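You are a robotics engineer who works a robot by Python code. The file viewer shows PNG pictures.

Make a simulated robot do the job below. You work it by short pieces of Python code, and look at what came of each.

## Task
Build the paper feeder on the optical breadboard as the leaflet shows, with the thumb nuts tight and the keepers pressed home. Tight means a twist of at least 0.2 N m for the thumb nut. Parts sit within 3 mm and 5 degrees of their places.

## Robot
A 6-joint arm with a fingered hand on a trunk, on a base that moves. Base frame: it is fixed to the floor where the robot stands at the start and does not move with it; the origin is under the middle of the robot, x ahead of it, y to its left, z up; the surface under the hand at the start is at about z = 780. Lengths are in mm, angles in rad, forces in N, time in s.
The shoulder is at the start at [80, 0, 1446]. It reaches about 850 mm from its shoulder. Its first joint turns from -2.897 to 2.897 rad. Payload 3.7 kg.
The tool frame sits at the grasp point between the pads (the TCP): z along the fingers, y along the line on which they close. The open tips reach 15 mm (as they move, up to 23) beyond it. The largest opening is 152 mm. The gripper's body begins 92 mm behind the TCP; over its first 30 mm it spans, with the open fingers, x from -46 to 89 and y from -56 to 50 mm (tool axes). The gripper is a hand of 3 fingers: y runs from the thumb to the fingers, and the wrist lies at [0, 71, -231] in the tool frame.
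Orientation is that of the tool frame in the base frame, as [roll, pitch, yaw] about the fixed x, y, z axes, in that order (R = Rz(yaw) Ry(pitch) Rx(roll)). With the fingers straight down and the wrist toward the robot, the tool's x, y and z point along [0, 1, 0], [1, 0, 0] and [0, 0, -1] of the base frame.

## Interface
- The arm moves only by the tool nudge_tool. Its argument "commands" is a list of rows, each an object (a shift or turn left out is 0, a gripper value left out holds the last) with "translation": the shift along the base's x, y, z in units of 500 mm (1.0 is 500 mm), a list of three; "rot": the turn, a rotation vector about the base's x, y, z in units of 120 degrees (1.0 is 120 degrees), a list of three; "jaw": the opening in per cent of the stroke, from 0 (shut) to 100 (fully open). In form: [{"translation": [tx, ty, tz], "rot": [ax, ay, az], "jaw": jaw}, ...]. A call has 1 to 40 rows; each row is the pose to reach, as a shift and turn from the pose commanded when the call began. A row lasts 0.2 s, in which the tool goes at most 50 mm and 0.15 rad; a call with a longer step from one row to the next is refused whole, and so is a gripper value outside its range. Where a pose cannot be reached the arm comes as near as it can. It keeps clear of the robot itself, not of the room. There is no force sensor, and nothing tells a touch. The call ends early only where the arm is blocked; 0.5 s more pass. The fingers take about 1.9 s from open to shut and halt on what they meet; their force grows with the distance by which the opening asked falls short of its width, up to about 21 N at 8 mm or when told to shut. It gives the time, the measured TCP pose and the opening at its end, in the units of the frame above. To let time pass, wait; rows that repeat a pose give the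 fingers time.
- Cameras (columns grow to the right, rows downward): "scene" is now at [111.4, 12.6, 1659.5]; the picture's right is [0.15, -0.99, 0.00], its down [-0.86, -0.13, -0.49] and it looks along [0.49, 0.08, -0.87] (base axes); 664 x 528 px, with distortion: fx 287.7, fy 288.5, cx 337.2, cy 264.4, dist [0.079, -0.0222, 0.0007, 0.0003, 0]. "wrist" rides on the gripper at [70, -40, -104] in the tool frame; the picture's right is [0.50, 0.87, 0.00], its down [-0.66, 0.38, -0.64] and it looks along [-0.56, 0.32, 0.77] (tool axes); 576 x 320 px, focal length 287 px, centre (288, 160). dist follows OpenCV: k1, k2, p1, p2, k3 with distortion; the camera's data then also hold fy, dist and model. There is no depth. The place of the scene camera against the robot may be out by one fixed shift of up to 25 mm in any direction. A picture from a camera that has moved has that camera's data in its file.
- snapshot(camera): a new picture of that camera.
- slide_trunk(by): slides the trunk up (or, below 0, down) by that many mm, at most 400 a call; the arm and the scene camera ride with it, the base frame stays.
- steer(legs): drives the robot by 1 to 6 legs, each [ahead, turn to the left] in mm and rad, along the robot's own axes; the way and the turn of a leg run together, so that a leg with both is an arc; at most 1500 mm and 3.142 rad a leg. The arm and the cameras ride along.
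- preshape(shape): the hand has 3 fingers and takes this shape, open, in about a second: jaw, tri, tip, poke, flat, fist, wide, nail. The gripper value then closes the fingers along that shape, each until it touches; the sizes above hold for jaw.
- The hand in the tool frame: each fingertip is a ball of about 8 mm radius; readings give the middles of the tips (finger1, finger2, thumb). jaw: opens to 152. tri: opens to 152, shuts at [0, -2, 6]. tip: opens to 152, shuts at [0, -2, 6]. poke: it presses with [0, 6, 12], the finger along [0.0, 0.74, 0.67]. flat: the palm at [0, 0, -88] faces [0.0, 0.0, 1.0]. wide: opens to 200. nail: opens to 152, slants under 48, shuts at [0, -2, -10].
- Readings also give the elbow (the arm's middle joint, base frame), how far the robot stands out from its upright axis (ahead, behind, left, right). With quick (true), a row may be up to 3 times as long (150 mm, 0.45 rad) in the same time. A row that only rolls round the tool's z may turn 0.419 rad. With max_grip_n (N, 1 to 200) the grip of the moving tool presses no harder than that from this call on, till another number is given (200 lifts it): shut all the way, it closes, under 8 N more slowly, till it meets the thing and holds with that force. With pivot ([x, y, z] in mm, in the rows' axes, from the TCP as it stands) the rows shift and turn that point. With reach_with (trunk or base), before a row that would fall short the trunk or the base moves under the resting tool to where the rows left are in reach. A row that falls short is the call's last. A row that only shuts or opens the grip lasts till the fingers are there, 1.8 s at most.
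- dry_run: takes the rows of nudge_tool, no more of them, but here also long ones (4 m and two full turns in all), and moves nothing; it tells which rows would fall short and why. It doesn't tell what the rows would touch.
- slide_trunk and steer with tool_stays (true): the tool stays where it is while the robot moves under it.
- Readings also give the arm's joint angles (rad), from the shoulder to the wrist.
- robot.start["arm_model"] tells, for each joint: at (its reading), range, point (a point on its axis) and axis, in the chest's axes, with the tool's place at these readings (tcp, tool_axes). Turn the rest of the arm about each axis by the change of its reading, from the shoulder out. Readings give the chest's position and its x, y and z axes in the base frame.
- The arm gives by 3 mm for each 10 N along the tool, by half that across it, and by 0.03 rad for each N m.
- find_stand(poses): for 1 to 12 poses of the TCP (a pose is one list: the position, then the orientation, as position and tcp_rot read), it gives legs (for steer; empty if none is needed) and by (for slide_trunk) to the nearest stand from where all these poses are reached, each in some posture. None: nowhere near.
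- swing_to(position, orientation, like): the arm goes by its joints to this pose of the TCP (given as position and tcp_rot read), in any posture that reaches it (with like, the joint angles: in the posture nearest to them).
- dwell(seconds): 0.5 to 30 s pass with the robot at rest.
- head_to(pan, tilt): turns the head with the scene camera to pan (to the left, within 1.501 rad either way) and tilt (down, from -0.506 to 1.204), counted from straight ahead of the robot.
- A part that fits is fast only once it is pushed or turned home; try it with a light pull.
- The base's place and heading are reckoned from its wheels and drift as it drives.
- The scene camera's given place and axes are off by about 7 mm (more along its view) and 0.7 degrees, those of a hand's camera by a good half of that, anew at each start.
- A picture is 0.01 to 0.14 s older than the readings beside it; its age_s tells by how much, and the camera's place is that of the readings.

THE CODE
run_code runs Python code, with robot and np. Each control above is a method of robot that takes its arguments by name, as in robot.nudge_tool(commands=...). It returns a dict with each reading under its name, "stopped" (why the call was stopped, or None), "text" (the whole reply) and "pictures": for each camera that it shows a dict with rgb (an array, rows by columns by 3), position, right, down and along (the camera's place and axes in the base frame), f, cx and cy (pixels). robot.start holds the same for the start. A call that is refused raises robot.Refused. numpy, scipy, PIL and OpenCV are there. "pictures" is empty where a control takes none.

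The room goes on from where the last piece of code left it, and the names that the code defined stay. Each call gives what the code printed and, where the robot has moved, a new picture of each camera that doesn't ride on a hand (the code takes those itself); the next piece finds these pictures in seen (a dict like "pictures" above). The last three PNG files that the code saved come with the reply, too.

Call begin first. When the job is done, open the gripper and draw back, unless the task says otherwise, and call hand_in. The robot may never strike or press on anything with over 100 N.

Request:
begin()

```text
The code runs in /workdir/runs/start0.
time_s: 0.0
position: [537.1, -17.7, 924.3]
tcp_rot: [-3.14, 0.0, 1.569]
width: 151.8
shape: jaw
fingertips: [[72.3, 42.0, 5.2], [-72.9, 41.4, 5.9], [-0.5, -84.2, 6.7]]
joint angles: [0.035, 0.876, 0.0, 0.436, -0.024, -2.011, -0.038]
elbow: [363.3, -9.8, 1253.2]
trunk travel left (down, up): [-806.0, 34.0]
robot x, y, heading: [0.6, -4.5, -0.003]
stands out: [660.0, 268.0, 304.0, 304.0]
chest position: [0.7, 1.4, 1445.6]
chest axes: [[1.0, 0.0, 0.0], [0.0, 1.0, 0.0], [0.0, 0.0, 1.0]]
head pan, tilt: [0.154, 1.058]
at 0 s; pictures: scene
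```

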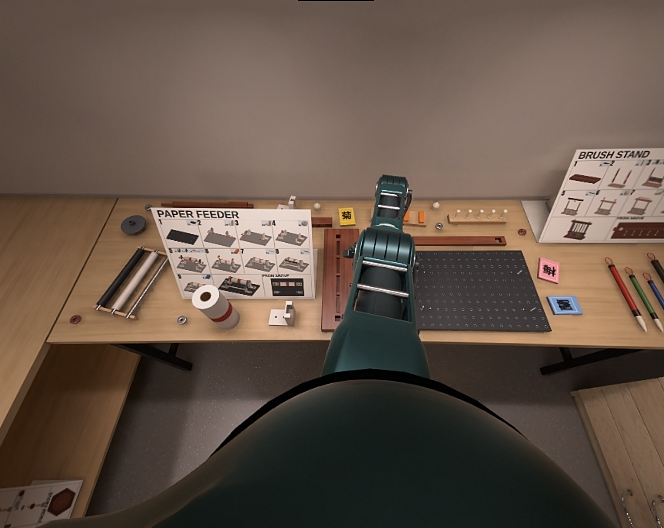

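```python
from PIL import Image
import cv2, json
print({k:v for k,v in robot.start.items() if k not in('pictures',)})
r=robot.snapshot(camera='wrist')
print(r['text'])
p=r['pictures']['wrist']
print({k:v for k,v in p.items() if k!='rgb'})
Image.fromarray(p['rgb']).resize((1152,640),Image.LANCZOS).save('w.png')
s=robot.start['pictures']['scene']
print({k:v for k,v in s.items() if k!='rgb'})
Image.fromarray(s['rgb'][130:360,40:360]).resize((1600,1150),Image.LANCZOS).save('s1.png')
Image.fromarray(s['rgb'][130:360,320:664]).resize((1720,1150),Image.LANCZOS).save('s2.png')
```

```text
{'stopped': None, 'text': 'time_s: 0.0\nposition: [537.1, -17.7, 924.3]\ntcp_rot: [-3.14, 0.0, 1.569]\nwidth: 151.8\nshape: jaw\nfingertips: [[72.3, 42.0, 5.2], [-72.9, 41.4, 5.9], [-0.5, -84.2, 6.7]]\njoint angles: [0.035, 0.876, 0.0, 0.436, -0.024, -2.011, -0.038]\nelbow: [363.3, -9.8, 1253.2]\ntrunk travel left (down, up): [-806.0, 34.0]\nrobot x, y, heading: [0.6, -4.5, -0.003]\nstands out: [660.0, 268.0, 304.0, 304.0]\nchest position: [0.7, 1.4, 1445.6]\nchest axes: [[1.0, 0.0, 0.0], [0.0, 1.0, 0.0], [0.0, 0.0, 1.0]]\nhead pan, tilt: [0.154, 1.058]', 'time_s': 0.0, 'position': [537.1, -17.7, 924.3], 'tcp_rot': [-3.14, 0.0, 1.569], 'width': 151.8, 'shape': 'jaw', 'fingertips': [[72.3, 42.0, 5.2], [-72.9, 41.4, 5.9], [-0.5, -84.2, 6.7]], 'joint angles': [0.035, 0.876, 0.0, 0.436, -0.024, -2.011, -0.038], 'elbow': [363.3, -9.8, 1253.2], 'trunk travel left (down, up)': [-806.0, 34.0], 'robot x, y, heading': [0.6, -4.5, -0.003], 'stands out': [660.0, 268.0, 304.0, 304.0], 'chest position': [0.7, 1.4, 1445.6], 'chest axes': [[1.0, 0.0, 0.0], [0.0, 1.0, 0.0], [0.0, 0.0, 1.0]], 'head pan, tilt': [0.154, 1.058], 'arm_model': {'at': [0.0356, 0.87668, 0.0, 0.43563, -0.02531, -2.0101, -0.03805], 'range':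 [[-2.86234, 2.86234], [-1.15192, 2.16421], [0.0, 0.0], [0.03491, 2.56563], [-2.86234, 2.86234], [-2.00713, 0.95993], [-3.00197, 3.00197]], 'point': [[79.9, 0.0, 98.3], [79.9, 0.0, 0.1], [158.6, -2.8, -65.4], [364.5, -10.1, -191.3], [436.5, -12.7, -246.6], [608.4, -18.8, -292.1], [563.4, -18.8, -345.7]], 'axis': [[0.0, 0.0, -1.0], [-0.0356, -0.9994, 0.0], [0.0, 0.0, 0.0], [-0.0356, -0.9994, 0.0], [0.9662, -0.0344, -0.2555], [-0.0291, -0.9993, 0.0245], [-0.6427, 0.0, -0.7661]], 'slides': [False, False, False, False, False, False, False], 'tcp': [537.7, -18.8, -522.7], 'tool_axes': [[0.0, 1.0, 0.0], [1.0, 0.0, 0.0001], [0.0001, 0.0, -1.0]]}}
taken
{'position': array([ 497.6,   51.2, 1026.3]), 'right': array([0.8656, 0.5006, 0.0014]), 'down': array([ 0.3822, -0.6627,  0.6441]), 'along': array([ 0.3234, -0.557 , -0.765 ]), 'f': 286.7, 'cx': 288.0, 'cy': 160.0, 'age_s': 0.031}
{'position': array([ 111.4,   12.6, 1659.5]), 'right': array([ 0.1531, -0.9882,  0.    ]), 'down': array([-0.8608, -0.1333, -0.4912]), 'along': array([ 0.4854,  0.0752, -0.8711]), 'f': 287.7, 'cx': 337.2, 'cy': 264.4, 'fy': 288.5, 'dist': array([ 0.079 , -0.0222,  0.0007,  0.0003,  0.    ]), 'model': 'radial', 'age_s': 0.028}
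at 0 s; pictures: w.png, s1.png, s2.png
```

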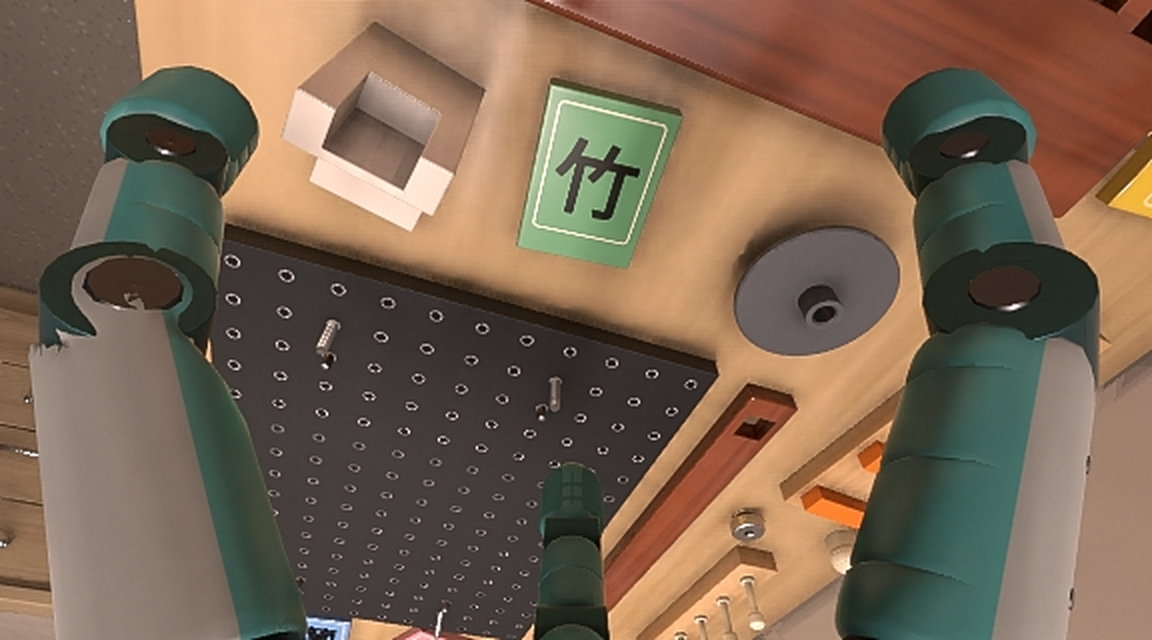

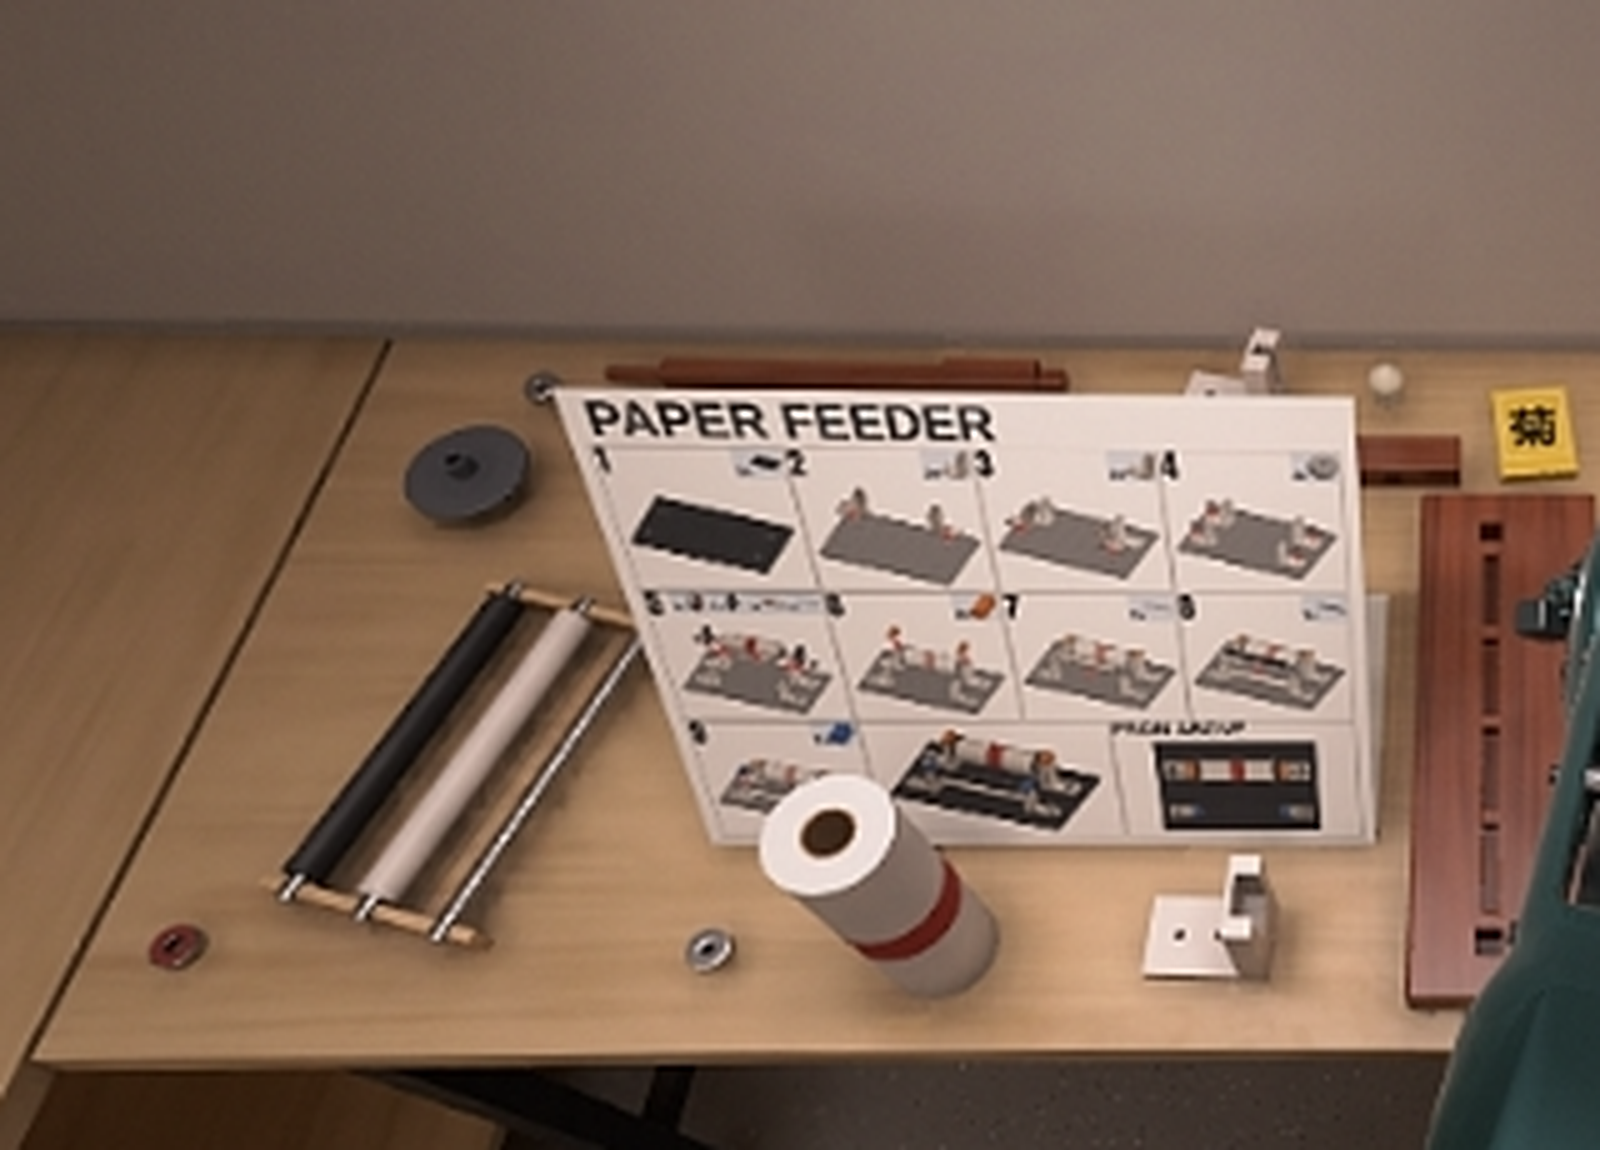

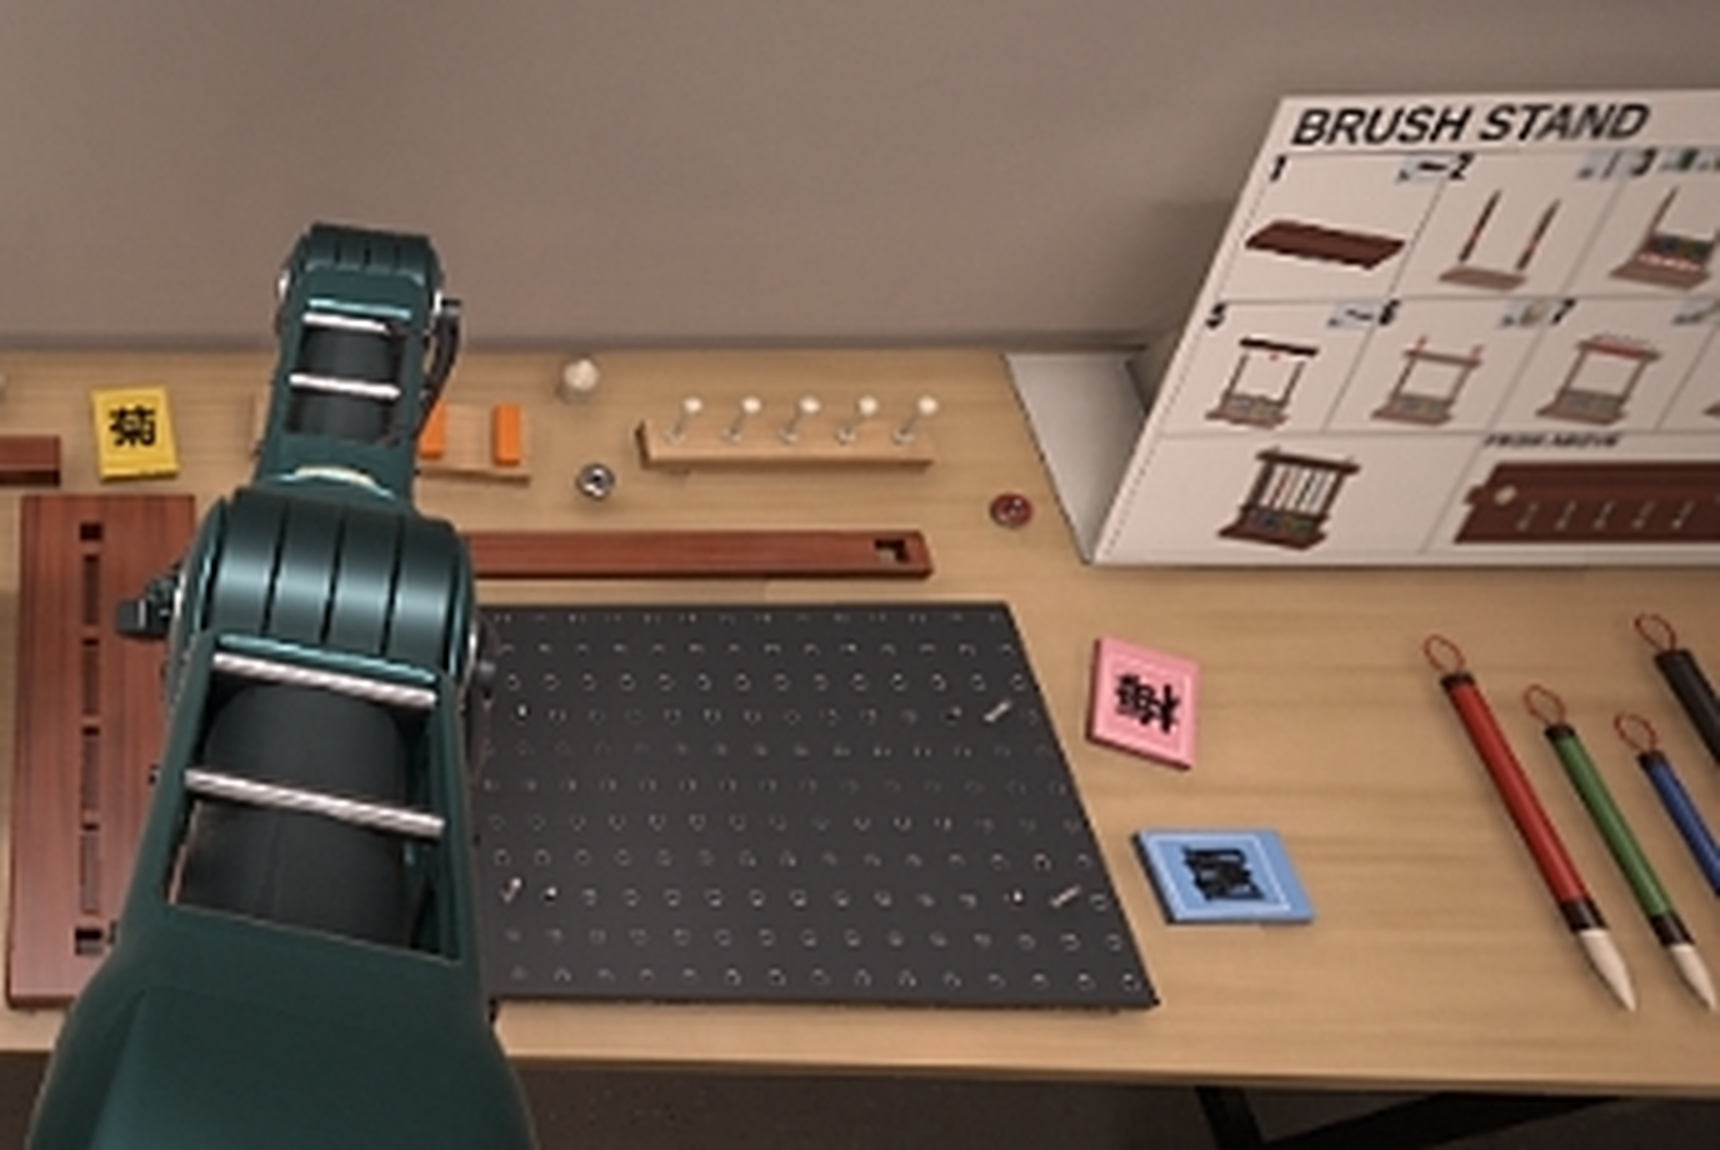

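```python
import time
from scipy.spatial.transform import Rotation as Rot
from scipy.optimize import least_squares
from PIL import ImageDraw
np.set_printoptions(precision=3,suppress=True,linewidth=160)
AM=robot.start['arm_model']
Q0=np.array(AM['at']);QR=np.array(AM['range']);PT=np.array(AM['point']);AX=np.array(AM['axis'])
T0=np.array(AM['tcp']);R0=np.array(AM['tool_axes']).T
JI=[0,1,3,4,5,6]
def fk(q,full=False):
    R=np.eye(3);t=np.zeros(3);pts=[]
    for i in JI:
        a=AX[i]/np.linalg.norm(AX[i])
        pts.append(R@PT[i]+t)
        Ri=Rot.from_rotvec(a*(q[i]-Q0[i])).as_matrix()
        ti=PT[i]-Ri@PT[i]
        t=R@ti+t;R=R@Ri
    if full: return R@T0+t,R@R0,pts
    return R@T0+t,R@R0
S={'r':robot.start}
def upd(r):
    if 'position' in r: S['r']=r
    return r
def P(): return np.array(S['r']['position'])
def RR(): return Rot.from_euler('xyz',S['r']['tcp_rot']).as_matrix()
def chest():
    r=S['r'];return np.array(r['chest position']),np.array(r['chest axes']).T
def ik(p,R,q0=None,ch=None):
    c,C=ch if ch is not None else chest()
    pl=C.T@(np.array(p)-c);Rl=C.T@R
    if q0 is None:q0=np.array(S['r']['joint angles'])
    def f(x):
        q=np.zeros(7);q[JI]=x
        a,b=fk(q)
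        return np.r_[a-pl,300*Rot.from_matrix(b@Rl.T).as_rotvec()]
    lo,hi=QR[JI,0],QR[JI,1]
    s=least_squares(f,np.clip(np.array(q0)[JI],lo+1e-3,hi-1e-3),bounds=(lo,hi))
    q=np.zeros(7);q[JI]=s.x
    return q,np.linalg.norm(s.fun)
def down(yaw_deg):
    # tool z down; tool y (thumb->fingers) points along heading yaw_deg
    a=np.radians(yaw_deg);y=np.array([np.cos(a),np.sin(a),0]);z=np.array([0,0,-1.]);return np.c_[np.cross(y,z),y,z]
def rpy(R): return list(Rot.from_matrix(R).as_euler('xyz'))
print(down(0),rpy(down(0)))
for yaw in range(-180,181,30):
    best=[]
    for q4 in(-2,-1,0,1,2):
      for q6 in(-2.5,0,2.5):
        for q5 in(-1,.5):
            q,e=ik([537,-18,850],down(yaw),[0,.8,0,1,q4,q5,q6])
            if e<1 and not any(np.abs(q-b).max()<.05 for b in best):best.append(q)
    print(yaw,best)
```

```text
[[-0.  1.  0.]
 [ 1.  0.  0.]
 [ 0.  0. -1.]] [np.float64(3.141592653589793), np.float64(0.0), np.float64(1.5707963267948966)]
-180 []
-150 [array([ 0.138,  0.318,  0.   ,  1.188,  0.495, -0.982,  2.313])]
-120 [array([ 0.189,  0.429,  0.   ,  1.009,  0.693, -1.255,  1.744])]
-90 [array([ 0.195,  0.603,  0.   ,  0.697,  0.685, -1.486,  1.249])]
-60 []
-30 []
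0 []
30 []
60 []
90 [array([-0.112,  0.569,  0.   ,  0.761, -0.698, -1.458, -1.331])]
120 [array([-0.099,  0.407,  0.   ,  1.046, -0.676, -1.21 , -1.828])]
150 [array([-0.04 ,  0.306,  0.   ,  1.207, -0.438, -0.944, -2.422]), array([-0.04 ,  0.306,  0.   ,  1.206,  2.703,  0.943,  0.72 ])]
180 []
at 0 s; pictures: none, as the robot has not moved
```

```python
def allik(p,R,ch=None):
    best=[]
    for q4,q5,q6 in[(0,-1,0),(.7,-1.2,2),(-.7,-1.2,-2),(2.5,.7,1),(-2.5,.7,-1),(0,-1,2.9),(0,-1,-2.9)]:
        q,e=ik(p,R,[0,.6,0,1,q4,q5,q6],ch)
        if e<1 and not any(np.abs(q-b).max()<.05 for b in best):best.append(q)
    return best
for cz in(1400,1300,1200,1100):
  for x in (400,500,600,700):
    s=''
    for yaw in range(-180,181,20):
        b=allik([x,0,820],down(yaw),(np.array([0,0,cz]),np.eye(3)))
        s+=' %d'%len(b)
    print(cz,x,s)
```

```text
1400 400  0 1 1 1 1 1 0 0 0 0 0 0 0 1 1 1 1 1 0
1400 500  0 1 1 1 1 1 1 1 1 1 1 1 1 1 1 1 1 1 0
1400 600  0 2 2 1 0 0 0 0 0 0 0 0 0 0 0 1 2 2 0
1400 700  0 0 0 0 0 0 0 0 0 0 0 0 0 0 0 0 0 0 0
1300 400  0 1 1 1 1 0 0 0 0 0 0 0 0 0 1 1 1 1 0
1300 500  0 1 1 1 1 0 0 0 0 0 0 0 0 0 1 1 1 1 0
1300 600  0 1 1 1 1 1 0 0 0 0 0 0 0 1 1 1 1 1 0
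1300 700  0 2 0 0 0 0 0 0 0 0 0 0 0 0 0 0 0 2 0
1200 400  0 1 1 0 0 0 0 0 0 0 0 0 0 0 0 0 1 1 0
1200 500  0 1 1 1 0 0 0 0 0 0 0 0 0 0 0 1 1 1 0
1200 600  0 1 1 1 1 0 0 0 0 0 0 0 0 0 1 1 1 1 0
1200 700  0 1 1 1 0 0 0 0 0 0 0 0 0 0 0 1 1 1 0
1100 400  0 0 0 0 0 0 0 0 0 0 0 0 0 0 0 0 0 0 0
1100 500  0 0 0 0 0 0 0 0 0 0 0 0 0 0 0 0 0 0 0
1100 600  0 1 1 1 0 0 0 0 0 0 0 0 0 0 0 1 1 1 0
1100 700  0 1 1 1 0 0 0 0 0 0 0 0 0 0 0 1 1 1 0
at 0 s; pictures: none, as the robot has not moved
```

```python
def camK(p): return np.array([[p['f'],0,p['cx']],[0,p.get('fy',p['f']),p['cy']],[0,0,1.]])
def camR(p): return np.c_[p['right'],p['down'],p['along']]
def ray(p,uv):
    d=p.get('dist',np.zeros(5))
    n=cv2.undistortPoints(np.array([[uv]],float),camK(p),np.array(d,float))[0,0]
    v=camR(p)@np.r_[n,1];return v/np.linalg.norm(v)
def onz(p,uv,z=780):
    v=ray(p,uv);o=np.array(p['position']);return o+v*(z-o[2])/v[2]
def proj(p,X):
    X=np.atleast_2d(np.array(X,float));Xc=(X-p['position'])@camR(p)
    uv,_=cv2.projectPoints(Xc,np.zeros(3),np.zeros(3),camK(p),np.array(p.get('dist',np.zeros(5)),float))
    return uv[:,0,:]
def tri(obs):
    A=np.zeros((3,3));b=np.zeros(3)
    for p,uv in obs:
        v=ray(p,uv);M=np.eye(3)-np.outer(v,v);A+=M;b+=M@p['position']
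    X=np.linalg.solve(A,b)
    return X,[np.round(proj(p,X)[0]-uv,1) for p,uv in obs]
s=robot.start['pictures']['scene']
for n,uv in dict(lbl=(183,298),lbr=(316,298),tablefl=(47,342),tablefr=(600,347),back=(300,198),bbfr=(552,331),bbbr=(521,251),roll=(226,320),br1=(280,318),nut=(182,320),rednut=(76,319),disc=(134,226),nut2=(148,207),nut3=(439,226),rods0=(97,307),rods1=(143,248),keep=(421,217)).items():
    print(n,onz(s,uv))
for n,uv in dict(ltl=(151,208),ltr=(311,209),rolltop=(205,297)).items():
    print(n,[onz(s,uv,z) for z in(900,950,1000,1050)])
```

```text
lbl [402.62  561.866 780.   ]
lbr [465.826 138.061 780.   ]
tablefl [217.681 883.077 780.   ]
tablefr [ 447.94  -704.896  780.   ]
back [879.947 282.627 780.   ]
bbfr [ 474.295 -583.932  780.   ]
bbbr [ 753.532 -539.663  780.   ]
roll [351.66  401.758 780.   ]
br1 [382.228 237.497 780.   ]
nut [332.804 534.259 780.   ]
rednut [292.638 844.403 780.   ]
disc [647.083 849.567 780.   ]
nut2 [739.407 842.131 780.   ]
nut3 [ 823.026 -263.536  780.   ]
rods0 [336.931 805.756 780.   ]
rods1 [562.478 774.083 780.   ]
keep [ 856.268 -196.97   780.   ]
ltl [array([651.343, 717.761, 900.   ]), array([615.797, 671.338, 950.   ]), array([ 580.251,  624.915, 1000.   ]), array([ 544.705,  578.493, 1050.   ])]
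ltr [array([733.322, 198.737, 900.   ]), array([692.379, 186.483, 950.   ]), array([ 651.436,  174.23 , 1000.   ]), array([ 610.493,  161.976, 1050.   ])]
rolltop [array([374.399, 428.92 , 900.   ]), array([357.085, 401.513, 950.   ]), array([ 339.771,  374.105, 1000.   ]), array([ 322.457,  346.698, 1050.   ])]
at 0 s; pictures: none, as the robot has not moved
```

```python
pw=r['pictures']['wrist']
RC=RR().T@camR(pw);TC=RR().T@(pw['position']-P())
print(RC,TC)
CMD={'p':P(),'R':RR(),'jaw':100}
def sync(): CMD['p']=P();CMD['R']=RR()
def brief(r):
    print('t%.1f'%r['time_s'],'pos',r['position'],'rot',r['tcp_rot'],'w',r['width'],'q',r['joint angles'],'cz',r['chest position'][2],'STOP:' if r['stopped'] else '',r['stopped'] or '')
def rows_from(poses,p0,R0_):
    rows=[]
    for pz in poses:
        p,R=pz[0],pz[1]
        row={'translation':[float(x) for x in (np.array(p)-p0)/500],'rot':[float(x) for x in Rot.from_matrix(R@R0_.T).as_rotvec()/np.radians(120)]}
        if len(pz)>2 and pz[2] is not None: row['jaw']=float(pz[2])
        rows.append(row)
    return rows
def run(poses,quiet=False,**kw):
    i=0;r=None
    while i<len(poses):
        j=i
        while j<len(poses) and j-i<40 and Rot.from_matrix(poses[j][1]@CMD['R'].T).magnitude()<2.05 and np.abs(np.array(poses[j][0])-CMD['p']).max()<495: j+=1
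        ch=poses[i:j]
        r=upd(robot.nudge_tool(commands=rows_from(ch,CMD['p'],CMD['R']),**kw))
        for c in ch:
            if len(c)>2 and c[2] is not None: CMD['jaw']=c[2]
        if r['stopped']:
            print(r['text']);sync();return r
        CMD['p']=np.array(ch[-1][0],float);CMD['R']=ch[-1][1];i=j
    if not quiet: brief(r)
    return r
def lin(p,R=None,step=30,astep=0.12,p0=None,R0_=None):
    p0=CMD['p'] if p0 is None else np.array(p0,float);R0_=CMD['R'] if R0_ is None else R0_
    if R is None:R=R0_
    p=np.array(p,float);rv=Rot.from_matrix(R@R0_.T).as_rotvec()
    n=int(max(1,np.ceil(np.linalg.norm(p-p0)/step),np.ceil(np.linalg.norm(rv)/astep)))
    return [(p0+(p-p0)*k/n,Rot.from_rotvec(rv*k/n).as_matrix()@R0_) for k in range(1,n+1)]
def move(p,R=None,step=30,astep=0.12,**kw): return run(lin(p,R,step,astep),**kw)
def rel(d,step=30,**kw): return move(CMD['p']+np.array(d,float),None,step,**kw)
def fkw(q,ch=None):
    c,C=ch if ch is not None else chest()
    a,b,pts=fk(q,True);return C@a+c,C@b,[C@x+c for x in pts]
def Q(): return np.array(S['r']['joint angles'])
def jpath(p,R,q1,step=35,astep=0.12):
    q0=Q();a0,b0,_=fkw(q0);a1,b1,_=fkw(q1)
    e0=CMD['p']-a0;e1=np.array(p)-a1
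    r0=Rot.from_matrix(CMD['R']@b0.T).as_rotvec();r1=Rot.from_matrix(R@b1.T).as_rotvec()
    dense=[]
    for t in np.linspace(0,1,301):
        a,b,_=fkw(q0+(q1-q0)*t)
        dense.append((a+e0*(1-t)+e1*t,Rot.from_rotvec(r0*(1-t)+r1*t).as_matrix()@b))
    out=[];last=dense[0]
    for d in dense[1:]:
        if np.linalg.norm(d[0]-last[0])>step or Rot.from_matrix(d[1]@last[1].T).magnitude()>astep: out.append(d);last=d
    out.append((np.array(p,float),R));return out
def snap(name=None,scale=2,cam='wrist'):
    p=robot.snapshot(camera=cam)['pictures'][cam];p=dict(p);p['tp']=P();p['tR']=RR();p['q']=Q();p['tips']=np.array(S['r']['fingertips']);p['ch']=chest()
    if name:
        im=Image.fromarray(p['rgb']);im.resize((int(im.width*scale),int(im.height*scale)),Image.LANCZOS).save(name+'.png');PIC[name]=p
    return p
PIC={}
pt=[520,-60,1020];Rt=down(140)
b=allik(pt,Rt);print(b)
path=jpath(pt,Rt,b[0])
for a,R in path:print(a,R[:,2])
```

```text
[[ 0.502 -0.662 -0.556]
 [ 0.865  0.382  0.326]
 [-0.003 -0.645  0.764]] [  68.829  -39.786 -101.937]
[array([ 0.041,  0.343,  0.   ,  1.81 , -0.403, -1.567, -2.607])]
[549.261 -11.267 923.293] [ 0.054  0.058 -0.997]
[559.852  -4.97  923.702] [ 0.101  0.115 -0.988]
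[568.772   1.054 925.315] [ 0.139  0.17  -0.976]
[575.96    6.666 927.919] [ 0.167  0.223 -0.96 ]
[581.4    11.727 931.302] [ 0.186  0.272 -0.944]
[585.118  16.103 935.264] [ 0.197  0.316 -0.928]
[587.182  19.665 939.623] [ 0.199  0.355 -0.914]
[587.689  22.29  944.224] [ 0.193  0.387 -0.901]
[586.771  23.87  948.938] [ 0.182  0.413 -0.893]
[584.581  24.308 953.674] [ 0.165  0.43  -0.888]
[581.288  23.523 958.376] [ 0.144  0.439 -0.887]
[577.07   21.453 963.025] [ 0.121  0.438 -0.891]
[572.109  18.057 967.642] [ 0.097  0.429 -0.898]
[566.579  13.314 972.282] [ 0.073  0.41  -0.909]
[560.643   7.227 977.037] [ 0.05   0.382 -0.923]
[554.445  -0.177 982.026] [ 0.031  0.344 -0.938]
[548.106  -8.847 987.391] [ 0.014  0.298 -0.955]
[541.718 -18.707 993.294] [ 0.003  0.243 -0.97 ]
[535.341 -29.658 999.908] [-0.004  0.18  -0.984]
[ 529.004  -41.578 1007.408] [-0.006  0.11  -0.994]
[ 522.7    -54.324 1015.967] [-0.003  0.034 -0.999]
[ 520.  -60. 1020.] [ 0.  0. -1.]
at 0 s; pictures: none, as the robot has not moved
```

```python
r=run(path)
print(r['text'])
print(fkw(Q())[0])
snap('w');
```

```text
t5.5 pos [521.4, -60.8, 1018.7] rot [-3.14, 0.002, -2.265] w 151.8 q [0.04, 0.346, 0.0, 1.801, -0.401, -1.559, -2.604] cz 1445.6  
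time_s: 5.5
position: [521.4, -60.8, 1018.7]
tcp_rot: [-3.14, 0.002, -2.265]
width: 151.8
shape: jaw
fingertips: [[72.3, 42.0, 5.2], [-72.9, 41.4, 5.9], [-0.5, -84.2, 6.7]]
joint angles: [0.04, 0.346, 0.0, 1.801, -0.401, -1.559, -2.604]
elbow: [228.5, -6.5, 1135.3]
joints allow a turn about the tool's z of: [0.873, -0.349]
trunk travel left (down, up): [-806.0, 34.0]
robot x, y, heading: [0.6, -4.5, -0.003]
stands out: [599.0, 268.0, 304.0, 304.0]
chest position: [0.6, 1.5, 1445.6]
chest axes: [[1.0, 0.0, 0.0], [0.0, 1.0, -0.0001], [0.0, 0.0001, 1.0]]
head pan, tilt: [0.154, 1.058]
[ 522.341  -58.964 1019.127]
at 5 s; pictures: scene, w.png
```

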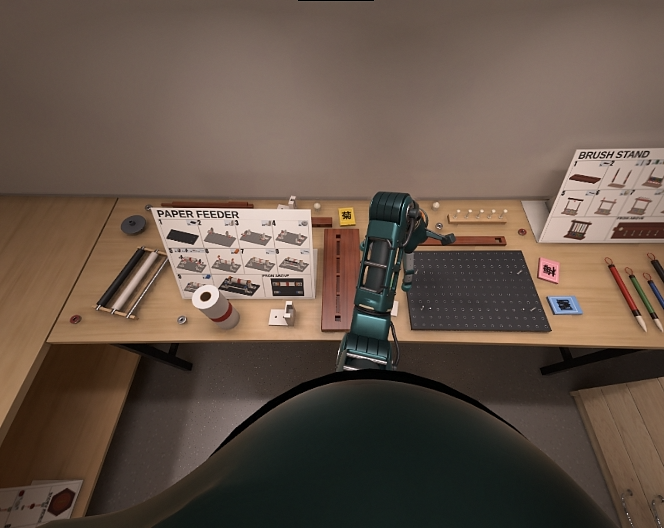

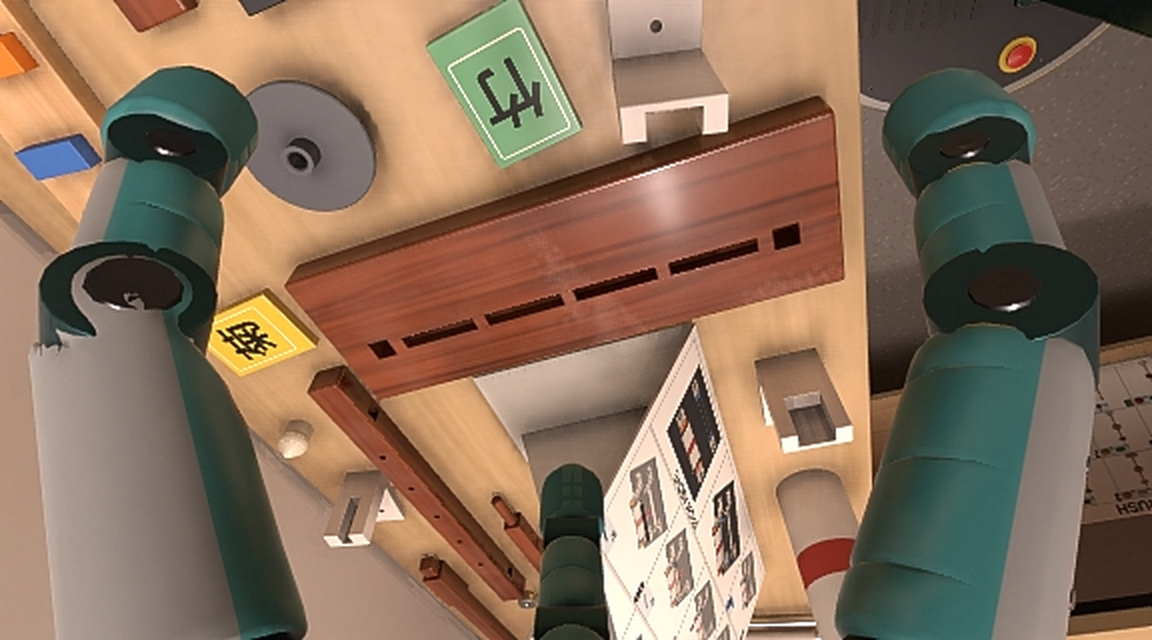

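```python
TH=np.radians(8.3)
U=np.array([np.cos(TH),np.sin(TH),0]);V=np.array([-np.sin(TH),np.cos(TH),0]);Z=np.array([0,0,1.])
LB=np.array([402.6,561.9,780]);LX=np.array([465.8,138.1,780])-LB;LX/=np.linalg.norm(LX)
LY=np.array([554,590,1037.])-LB;LY-=LX*(LY@LX);LY/=np.linalg.norm(LY);LN=np.cross(LX,LY)
print(LN)
def campose(cp,along,roll):
    a=np.array(along,float);a/=np.linalg.norm(a)
    rt=np.cross(a,Z)
    if np.linalg.norm(rt)<1e-3: rt=np.array([0,-1.,0])
    rt/=np.linalg.norm(rt);dn=np.cross(a,rt)
    c,s=np.cos(np.radians(roll)),np.sin(np.radians(roll))
    Rc=np.c_[c*rt+s*dn,-s*rt+c*dn,a];R=Rc@RC.T
    R=Rot.from_matrix(R).as_matrix()
    return np.array(cp)-R@TC,R
def spheres(p,R,q=None,ch=None,rad=84):
    L=[]
    for ang in(30,150,270):
        d=np.array([np.cos(np.radians(ang)),np.sin(np.radians(ang)),0])
        L+=[(d*rad+[0,0,4],12),(d*(rad*.9+5)+[0,0,-30],15),(d*(rad*.6+20)+[0,0,-60],18),(d*45+[0,0,-95],22)]
    L+=[(np.array([0,0,-120.]),55),(np.array([70,-40,-110.]),25),(np.array([0,0,-175.]),50),(np.array([0,71,-231.]),60)]
    L=[(p+R@a,b) for a,b in L]
    if q is not None:
        _,_,pts=fkw(q,ch)
        for t in np.linspace(0,1,6): L.append((pts[2]+(pts[4]-pts[2])*t,60))
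        for t in np.linspace(0.3,1,4): L.append((pts[1]+(pts[2]-pts[1])*t,70))
    return L
OBS={'roll':True}
def clear(L):
    out={}
    def put(k,v): out[k]=min(out.get(k,1e9),round(float(v)))
    for c,rd in L:
        d=c-LB;x=np.clip(d@LX,0,430);y=np.clip(d@LY,0,302)
        put('leaf',np.linalg.norm(d-x*LX-y*LY)-rd)
        if OBS['roll']:
            put('roll',np.hypot(max(0,np.hypot(c[0]-352,c[1]-402)-36),max(0,c[2]-975))-rd)
        put('table',c[2]-780-rd)
    return out
def lookopts(cp,along,rolls=range(0,360,20)):
    o=[]
    for roll in rolls:
        p,R=campose(cp,along,roll)
        for q in allik(p,R):
            m=np.min(np.minimum(q-QR[:,0],QR[:,1]-q)[JI])
            o.append((roll,p,R,q,m,clear(spheres(p,R,q))))
    return o
tg=LB+LX*215+LY*170
for o in lookopts(tg+LN*270,-LN): print(o[0],o[1],o[3],round(o[4],2),o[5])
```

```text
[-0.849 -0.127  0.514]
0 [ 403.638  345.127 1002.435] [-1.146  0.143  0.     0.798 -2.817 -1.13  -1.549] 0.05 {'leaf': 72, 'roll': 9, 'table': 90}
140 [399.934 340.57  995.195] [-1.156  1.046  0.     0.055 -0.816 -1.993 -0.298] 0.01 {'leaf': 72, 'roll': -13, 'table': 152}
240 [399.144 348.108 995.747] [-0.664  0.197  0.     1.806  0.402 -1.894  0.204] 0.11 {'leaf': 72, 'roll': 23, 'table': 147}
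260 [399.829 348.95  997.085] [-0.592  0.053  0.     1.832  0.62  -1.574  0.251] 0.43 {'leaf': 72, 'roll': -5, 'table': 151}
280 [400.678 349.233 998.557] [-0.569 -0.067  0.     1.773  0.862 -1.207  0.204] 0.79 {'leaf': 72, 'roll': -12, 'table': 163}
300 [401.589 348.922 999.985] [-0.624 -0.136  0.     1.635  1.234 -0.83   0.008] 0.93 {'leaf': 72, 'roll': -12, 'table': 152}
320 [ 402.452  348.056 1001.198] [-0.767 -0.132  0.     1.43   1.998 -0.563 -0.565] 0.86 {'leaf': 72, 'roll': 5, 'table': 138}
320 [ 402.452  348.056 1001.198] [-0.768 -0.132  0.     1.43  -1.144  0.562  2.576] 0.4 {'leaf': 72, 'roll': 5, 'table': 138}
340 [ 403.164  346.738 1002.049] [-0.966 -0.042  0.     1.161 -0.166  0.702  1.816] 0.26 {'leaf': 72, 'roll': 17, 'table': 117}
at 5 s; pictures: none, as the robot has not moved
```

```python
def findview(tg,dirs,dists,rolls,minc=30,q0=None,minm=0.12):
    res=[]
    for d in dists:
      for n in dirs:
        n=np.array(n,float)/np.linalg.norm(n)
        for roll in rolls:
            p,R=campose(tg+n*d,-n,roll)
            if min(clear(spheres(p,R)).values())<minc: continue
            q,e=ik(p,R,q0)
            if e>1: continue
            m=np.min(np.minimum(q-QR[:,0],QR[:,1]-q)[JI])
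            c=clear(spheres(p,R,q))
            if m>minm and min(c.values())>=minc: res.append((d,n,roll,p,R,q,m,c))
      if res: break
    return res
qq=[-.6,.1,0,1.8,.5,-1.6,.2]
for cx,cy in[(320,225),(110,225),(320,130),(110,130),(320,50),(150,50)]:
    tg=LB+LX*cx+LY*cy
    res=findview(tg,[LN,LN+.3*LY,LN+.6*LY,LN+.3*LX+.3*LY],[190,220,250,280,320],range(200,320,20),q0=qq)
    print(cx,cy)
    for o in res[:4]:print('  ',o[0],o[1],o[2],o[3],o[5],round(o[6],2),o[7])
```

```text
320 225
   220 [-0.466 -0.07   0.882] 300 [ 522.936  260.857 1054.121] [-0.17   0.237  0.     1.661  1.163 -1.602  0.737] 0.4 {'leaf': 32, 'roll': 117, 'table': 197}
110 225
   220 [-0.466 -0.07   0.882] 300 [ 491.962  468.561 1054.121] [-0.677  0.415  0.     1.386  0.989 -1.128  0.887] 0.88 {'leaf': 32, 'roll': 78, 'table': 197}
320 130
   220 [-0.466 -0.07   0.882] 300 [474.665 253.659 972.616] [-0.173  0.077  0.     1.565  1.167 -1.498  0.503] 0.51 {'leaf': 32, 'roll': 61, 'table': 116}
110 130
   250 [-0.466 -0.07   0.882] 280 [428.187 459.497 998.289] [-0.685  0.389  0.     1.332  0.963 -1.397  0.702] 0.61 {'leaf': 48, 'roll': 32, 'table': 151}
320 50
   220 [-0.466 -0.07   0.882] 300 [434.016 247.597 903.98 ] [-0.177 -0.008  0.     1.4    1.196 -1.399  0.271] 0.61 {'leaf': 32, 'roll': 51, 'table': 47}
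150 50
   320 [-0.6   -0.369  0.71 ] 280 [333.282 351.337 958.652] [-0.493  0.041  0.     1.597  0.975 -1.69   0.064] 0.32 {'leaf': 94, 'roll': 43, 'table': 118}
   320 [-0.6   -0.369  0.71 ] 300 [334.521 351.579 959.825] [-0.485 -0.072  0.     1.553  1.225 -1.417  0.047] 0.59 {'leaf': 100, 'roll': 42, 'table': 105}
at 5 s; pictures: none, as the robot has not moved
```

```python
def checkpath(path,q0=None):
    q=Q() if q0 is None else q0;out={};me=0
    for pz in path:
        q,e=ik(pz[0],pz[1],q);me=max(me,e)
        for k,v in clear(spheres(pz[0],pz[1],q)).items(): out[k]=min(out.get(k,1e9),v)
    return out,round(me,1),q
def rect(p,O,ex,ey,w,h,sc):
    xs,ys=np.meshgrid(np.arange(int(w*sc))/sc,np.arange(int(h*sc))/sc)
    X=O+xs[...,None]*ex+ys[...,None]*ey
    Xc=(X.reshape(-1,3)-p['position'])@camR(p)
    x=Xc[:,0]/Xc[:,2];y=Xc[:,1]/Xc[:,2]
    if 'dist' in p:
        k1,k2,p1,p2,k3=p['dist'];r2=x*x+y*y;f=1+k1*r2+k2*r2*r2
        x,y=x*f+2*p1*x*y+p2*(r2+2*x*x),y*f+p1*(r2+2*y*y)+2*p2*x*y
    u=(x*p['f']+p['cx']);v=(y*p.get('fy',p['f'])+p['cy']);u[Xc[:,2]<1]=-99
    return cv2.remap(np.ascontiguousarray(p['rgb']),u.reshape(xs.shape).astype('f4'),v.reshape(xs.shape).astype('f4'),cv2.INTER_CUBIC)
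def save(a,n): Image.fromarray(a).save(n+'.png')
def leafpic(p,n,x0=0,x1=430,y0=0,y1=305,sc=3.5): save(rect(p,LB+LX*x0+LY*y1,LX,-LY,x1-x0,y1-y0,sc),n)
def gojoint(p,R,q,minc=15):
    path=jpath(p,R,q);c,e,_=checkpath(path)
    if min(c.values())<minc or e>5: print('NOT RUN',c,e);return None
    return run(path)
n=LN+.4*LY;n/=np.linalg.norm(n)
p1,R1=campose(LB+LX*320+LY*200+n*250,-n,280);q1,e=ik(p1,R1,qq);print(p1,q1,e,clear(spheres(p1,R1,q1)))
pm=np.array([480,40,1110.]);qm,e=ik(pm,R1,q1);print(qm,e)
if gojoint(pm,R1,qm):
    print(checkpath(lin(p1,R1)))
    move(p1,R1)
    leafpic(snap('w'),'l')
```

```text
[ 478.63   254.697 1047.974] [-0.17   0.216  0.     1.75   1.048 -1.871  0.503] 4.068310678290841e-13 {'leaf': 51, 'roll': 90, 'table': 204}
[ 0.289  0.157  0.     1.857  1.157 -2.007  0.335] 101.65704707391365
NOT RUN {'leaf': 84, 'roll': 289, 'table': 195} 101.7
at 5 s; pictures: none, as the robot has not moved
```

```python
qm=q1.copy();qm[0]=0.15;qm[1]+=0.15
pm,Rm,_=fkw(qm);print(pm)
if gojoint(pm,Rm,qm) and gojoint(p1,R1,q1):
    leafpic(snap('w'),'l')
```

```text
[ 592.     108.501 1117.492]
t11.7 pos [593.5, 108.8, 1115.6] rot [2.504, -0.973, 1.356] w 151.8 q [0.148, 0.37, 0.0, 1.738, 1.045, -1.868, 0.496] cz 1445.6  
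t13.3 pos [476.9, 253.9, 1046.1] rot [2.754, -0.946, 1.471] w 151.8 q [-0.175, 0.215, 0.0, 1.747, 1.04, -1.866, 0.497] cz 1445.6
at 13 s; pictures: scene, w.png, l.png
```

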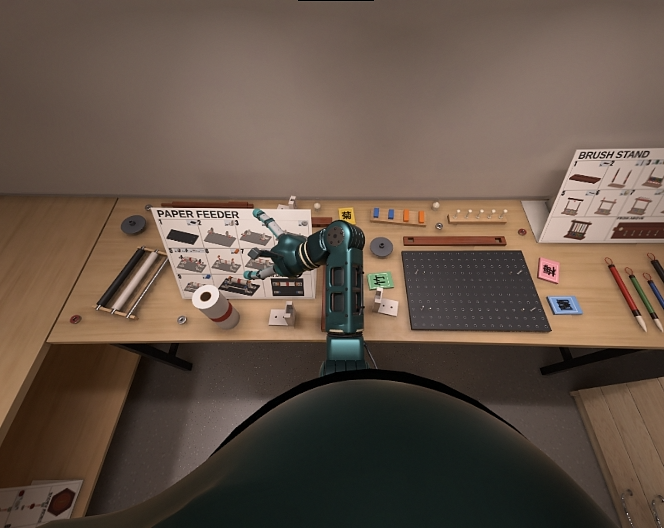

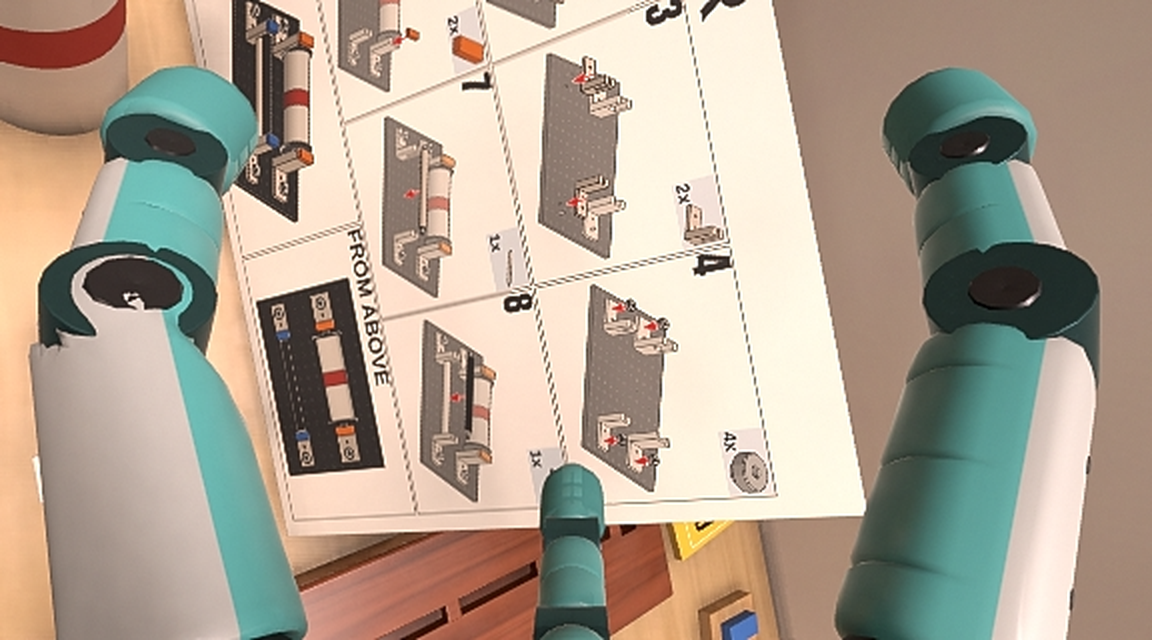

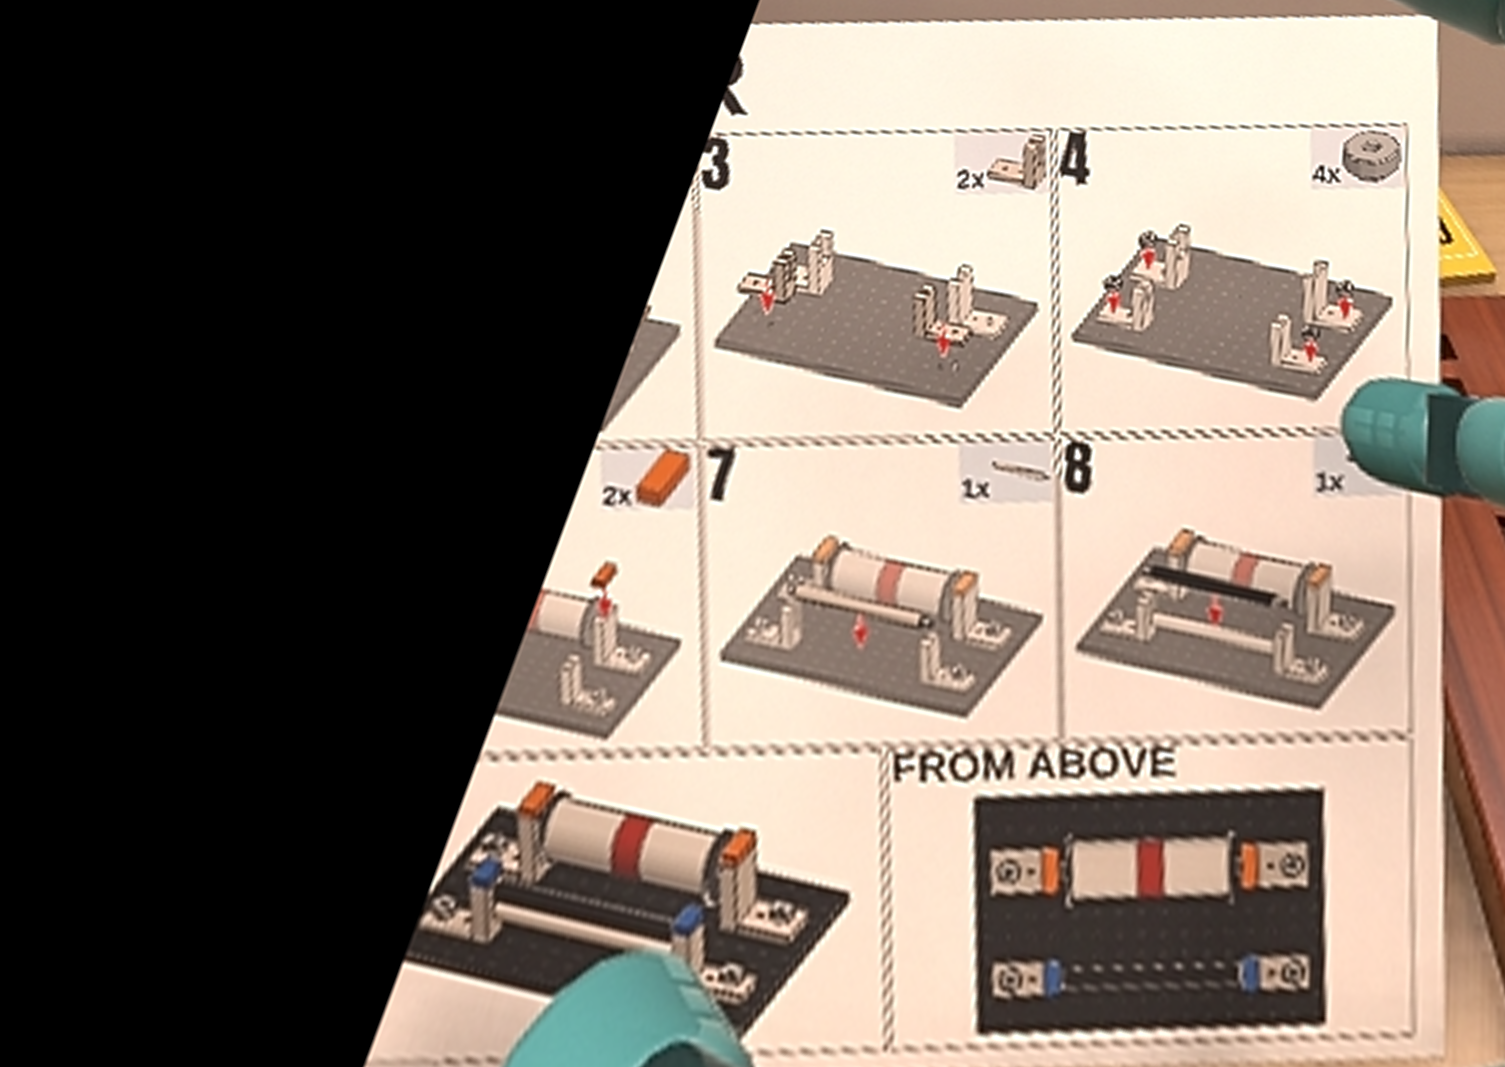

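```python
s1=snap('scene0',cam='scene',scale=1)
p2,R2=campose(LB+LX*110+LY*190+n*245,-n,280)
print(checkpath(lin(p2,R2)))
move(p2,R2)
leafpic(snap('w'),'l',0,230,0,305,4.5)
Image.fromarray(s1['rgb'][190:345,300:600]).resize((1800,930),Image.LANCZOS).save('s.png')
```

```text
({'leaf': 46, 'roll': 33, 'table': 191}, np.float64(0.0), array([-0.692,  0.381,  0.   ,  1.452,  0.886, -1.389,  0.675]))
t15.4 pos [445.1, 460.8, 1033.6] rot [2.753, -0.943, 1.471] w 151.8 q [-0.695, 0.382, 0.0, 1.445, 0.881, -1.388, 0.672] cz 1445.6
at 15 s; pictures: scene, w.png, l.png, s.png
```

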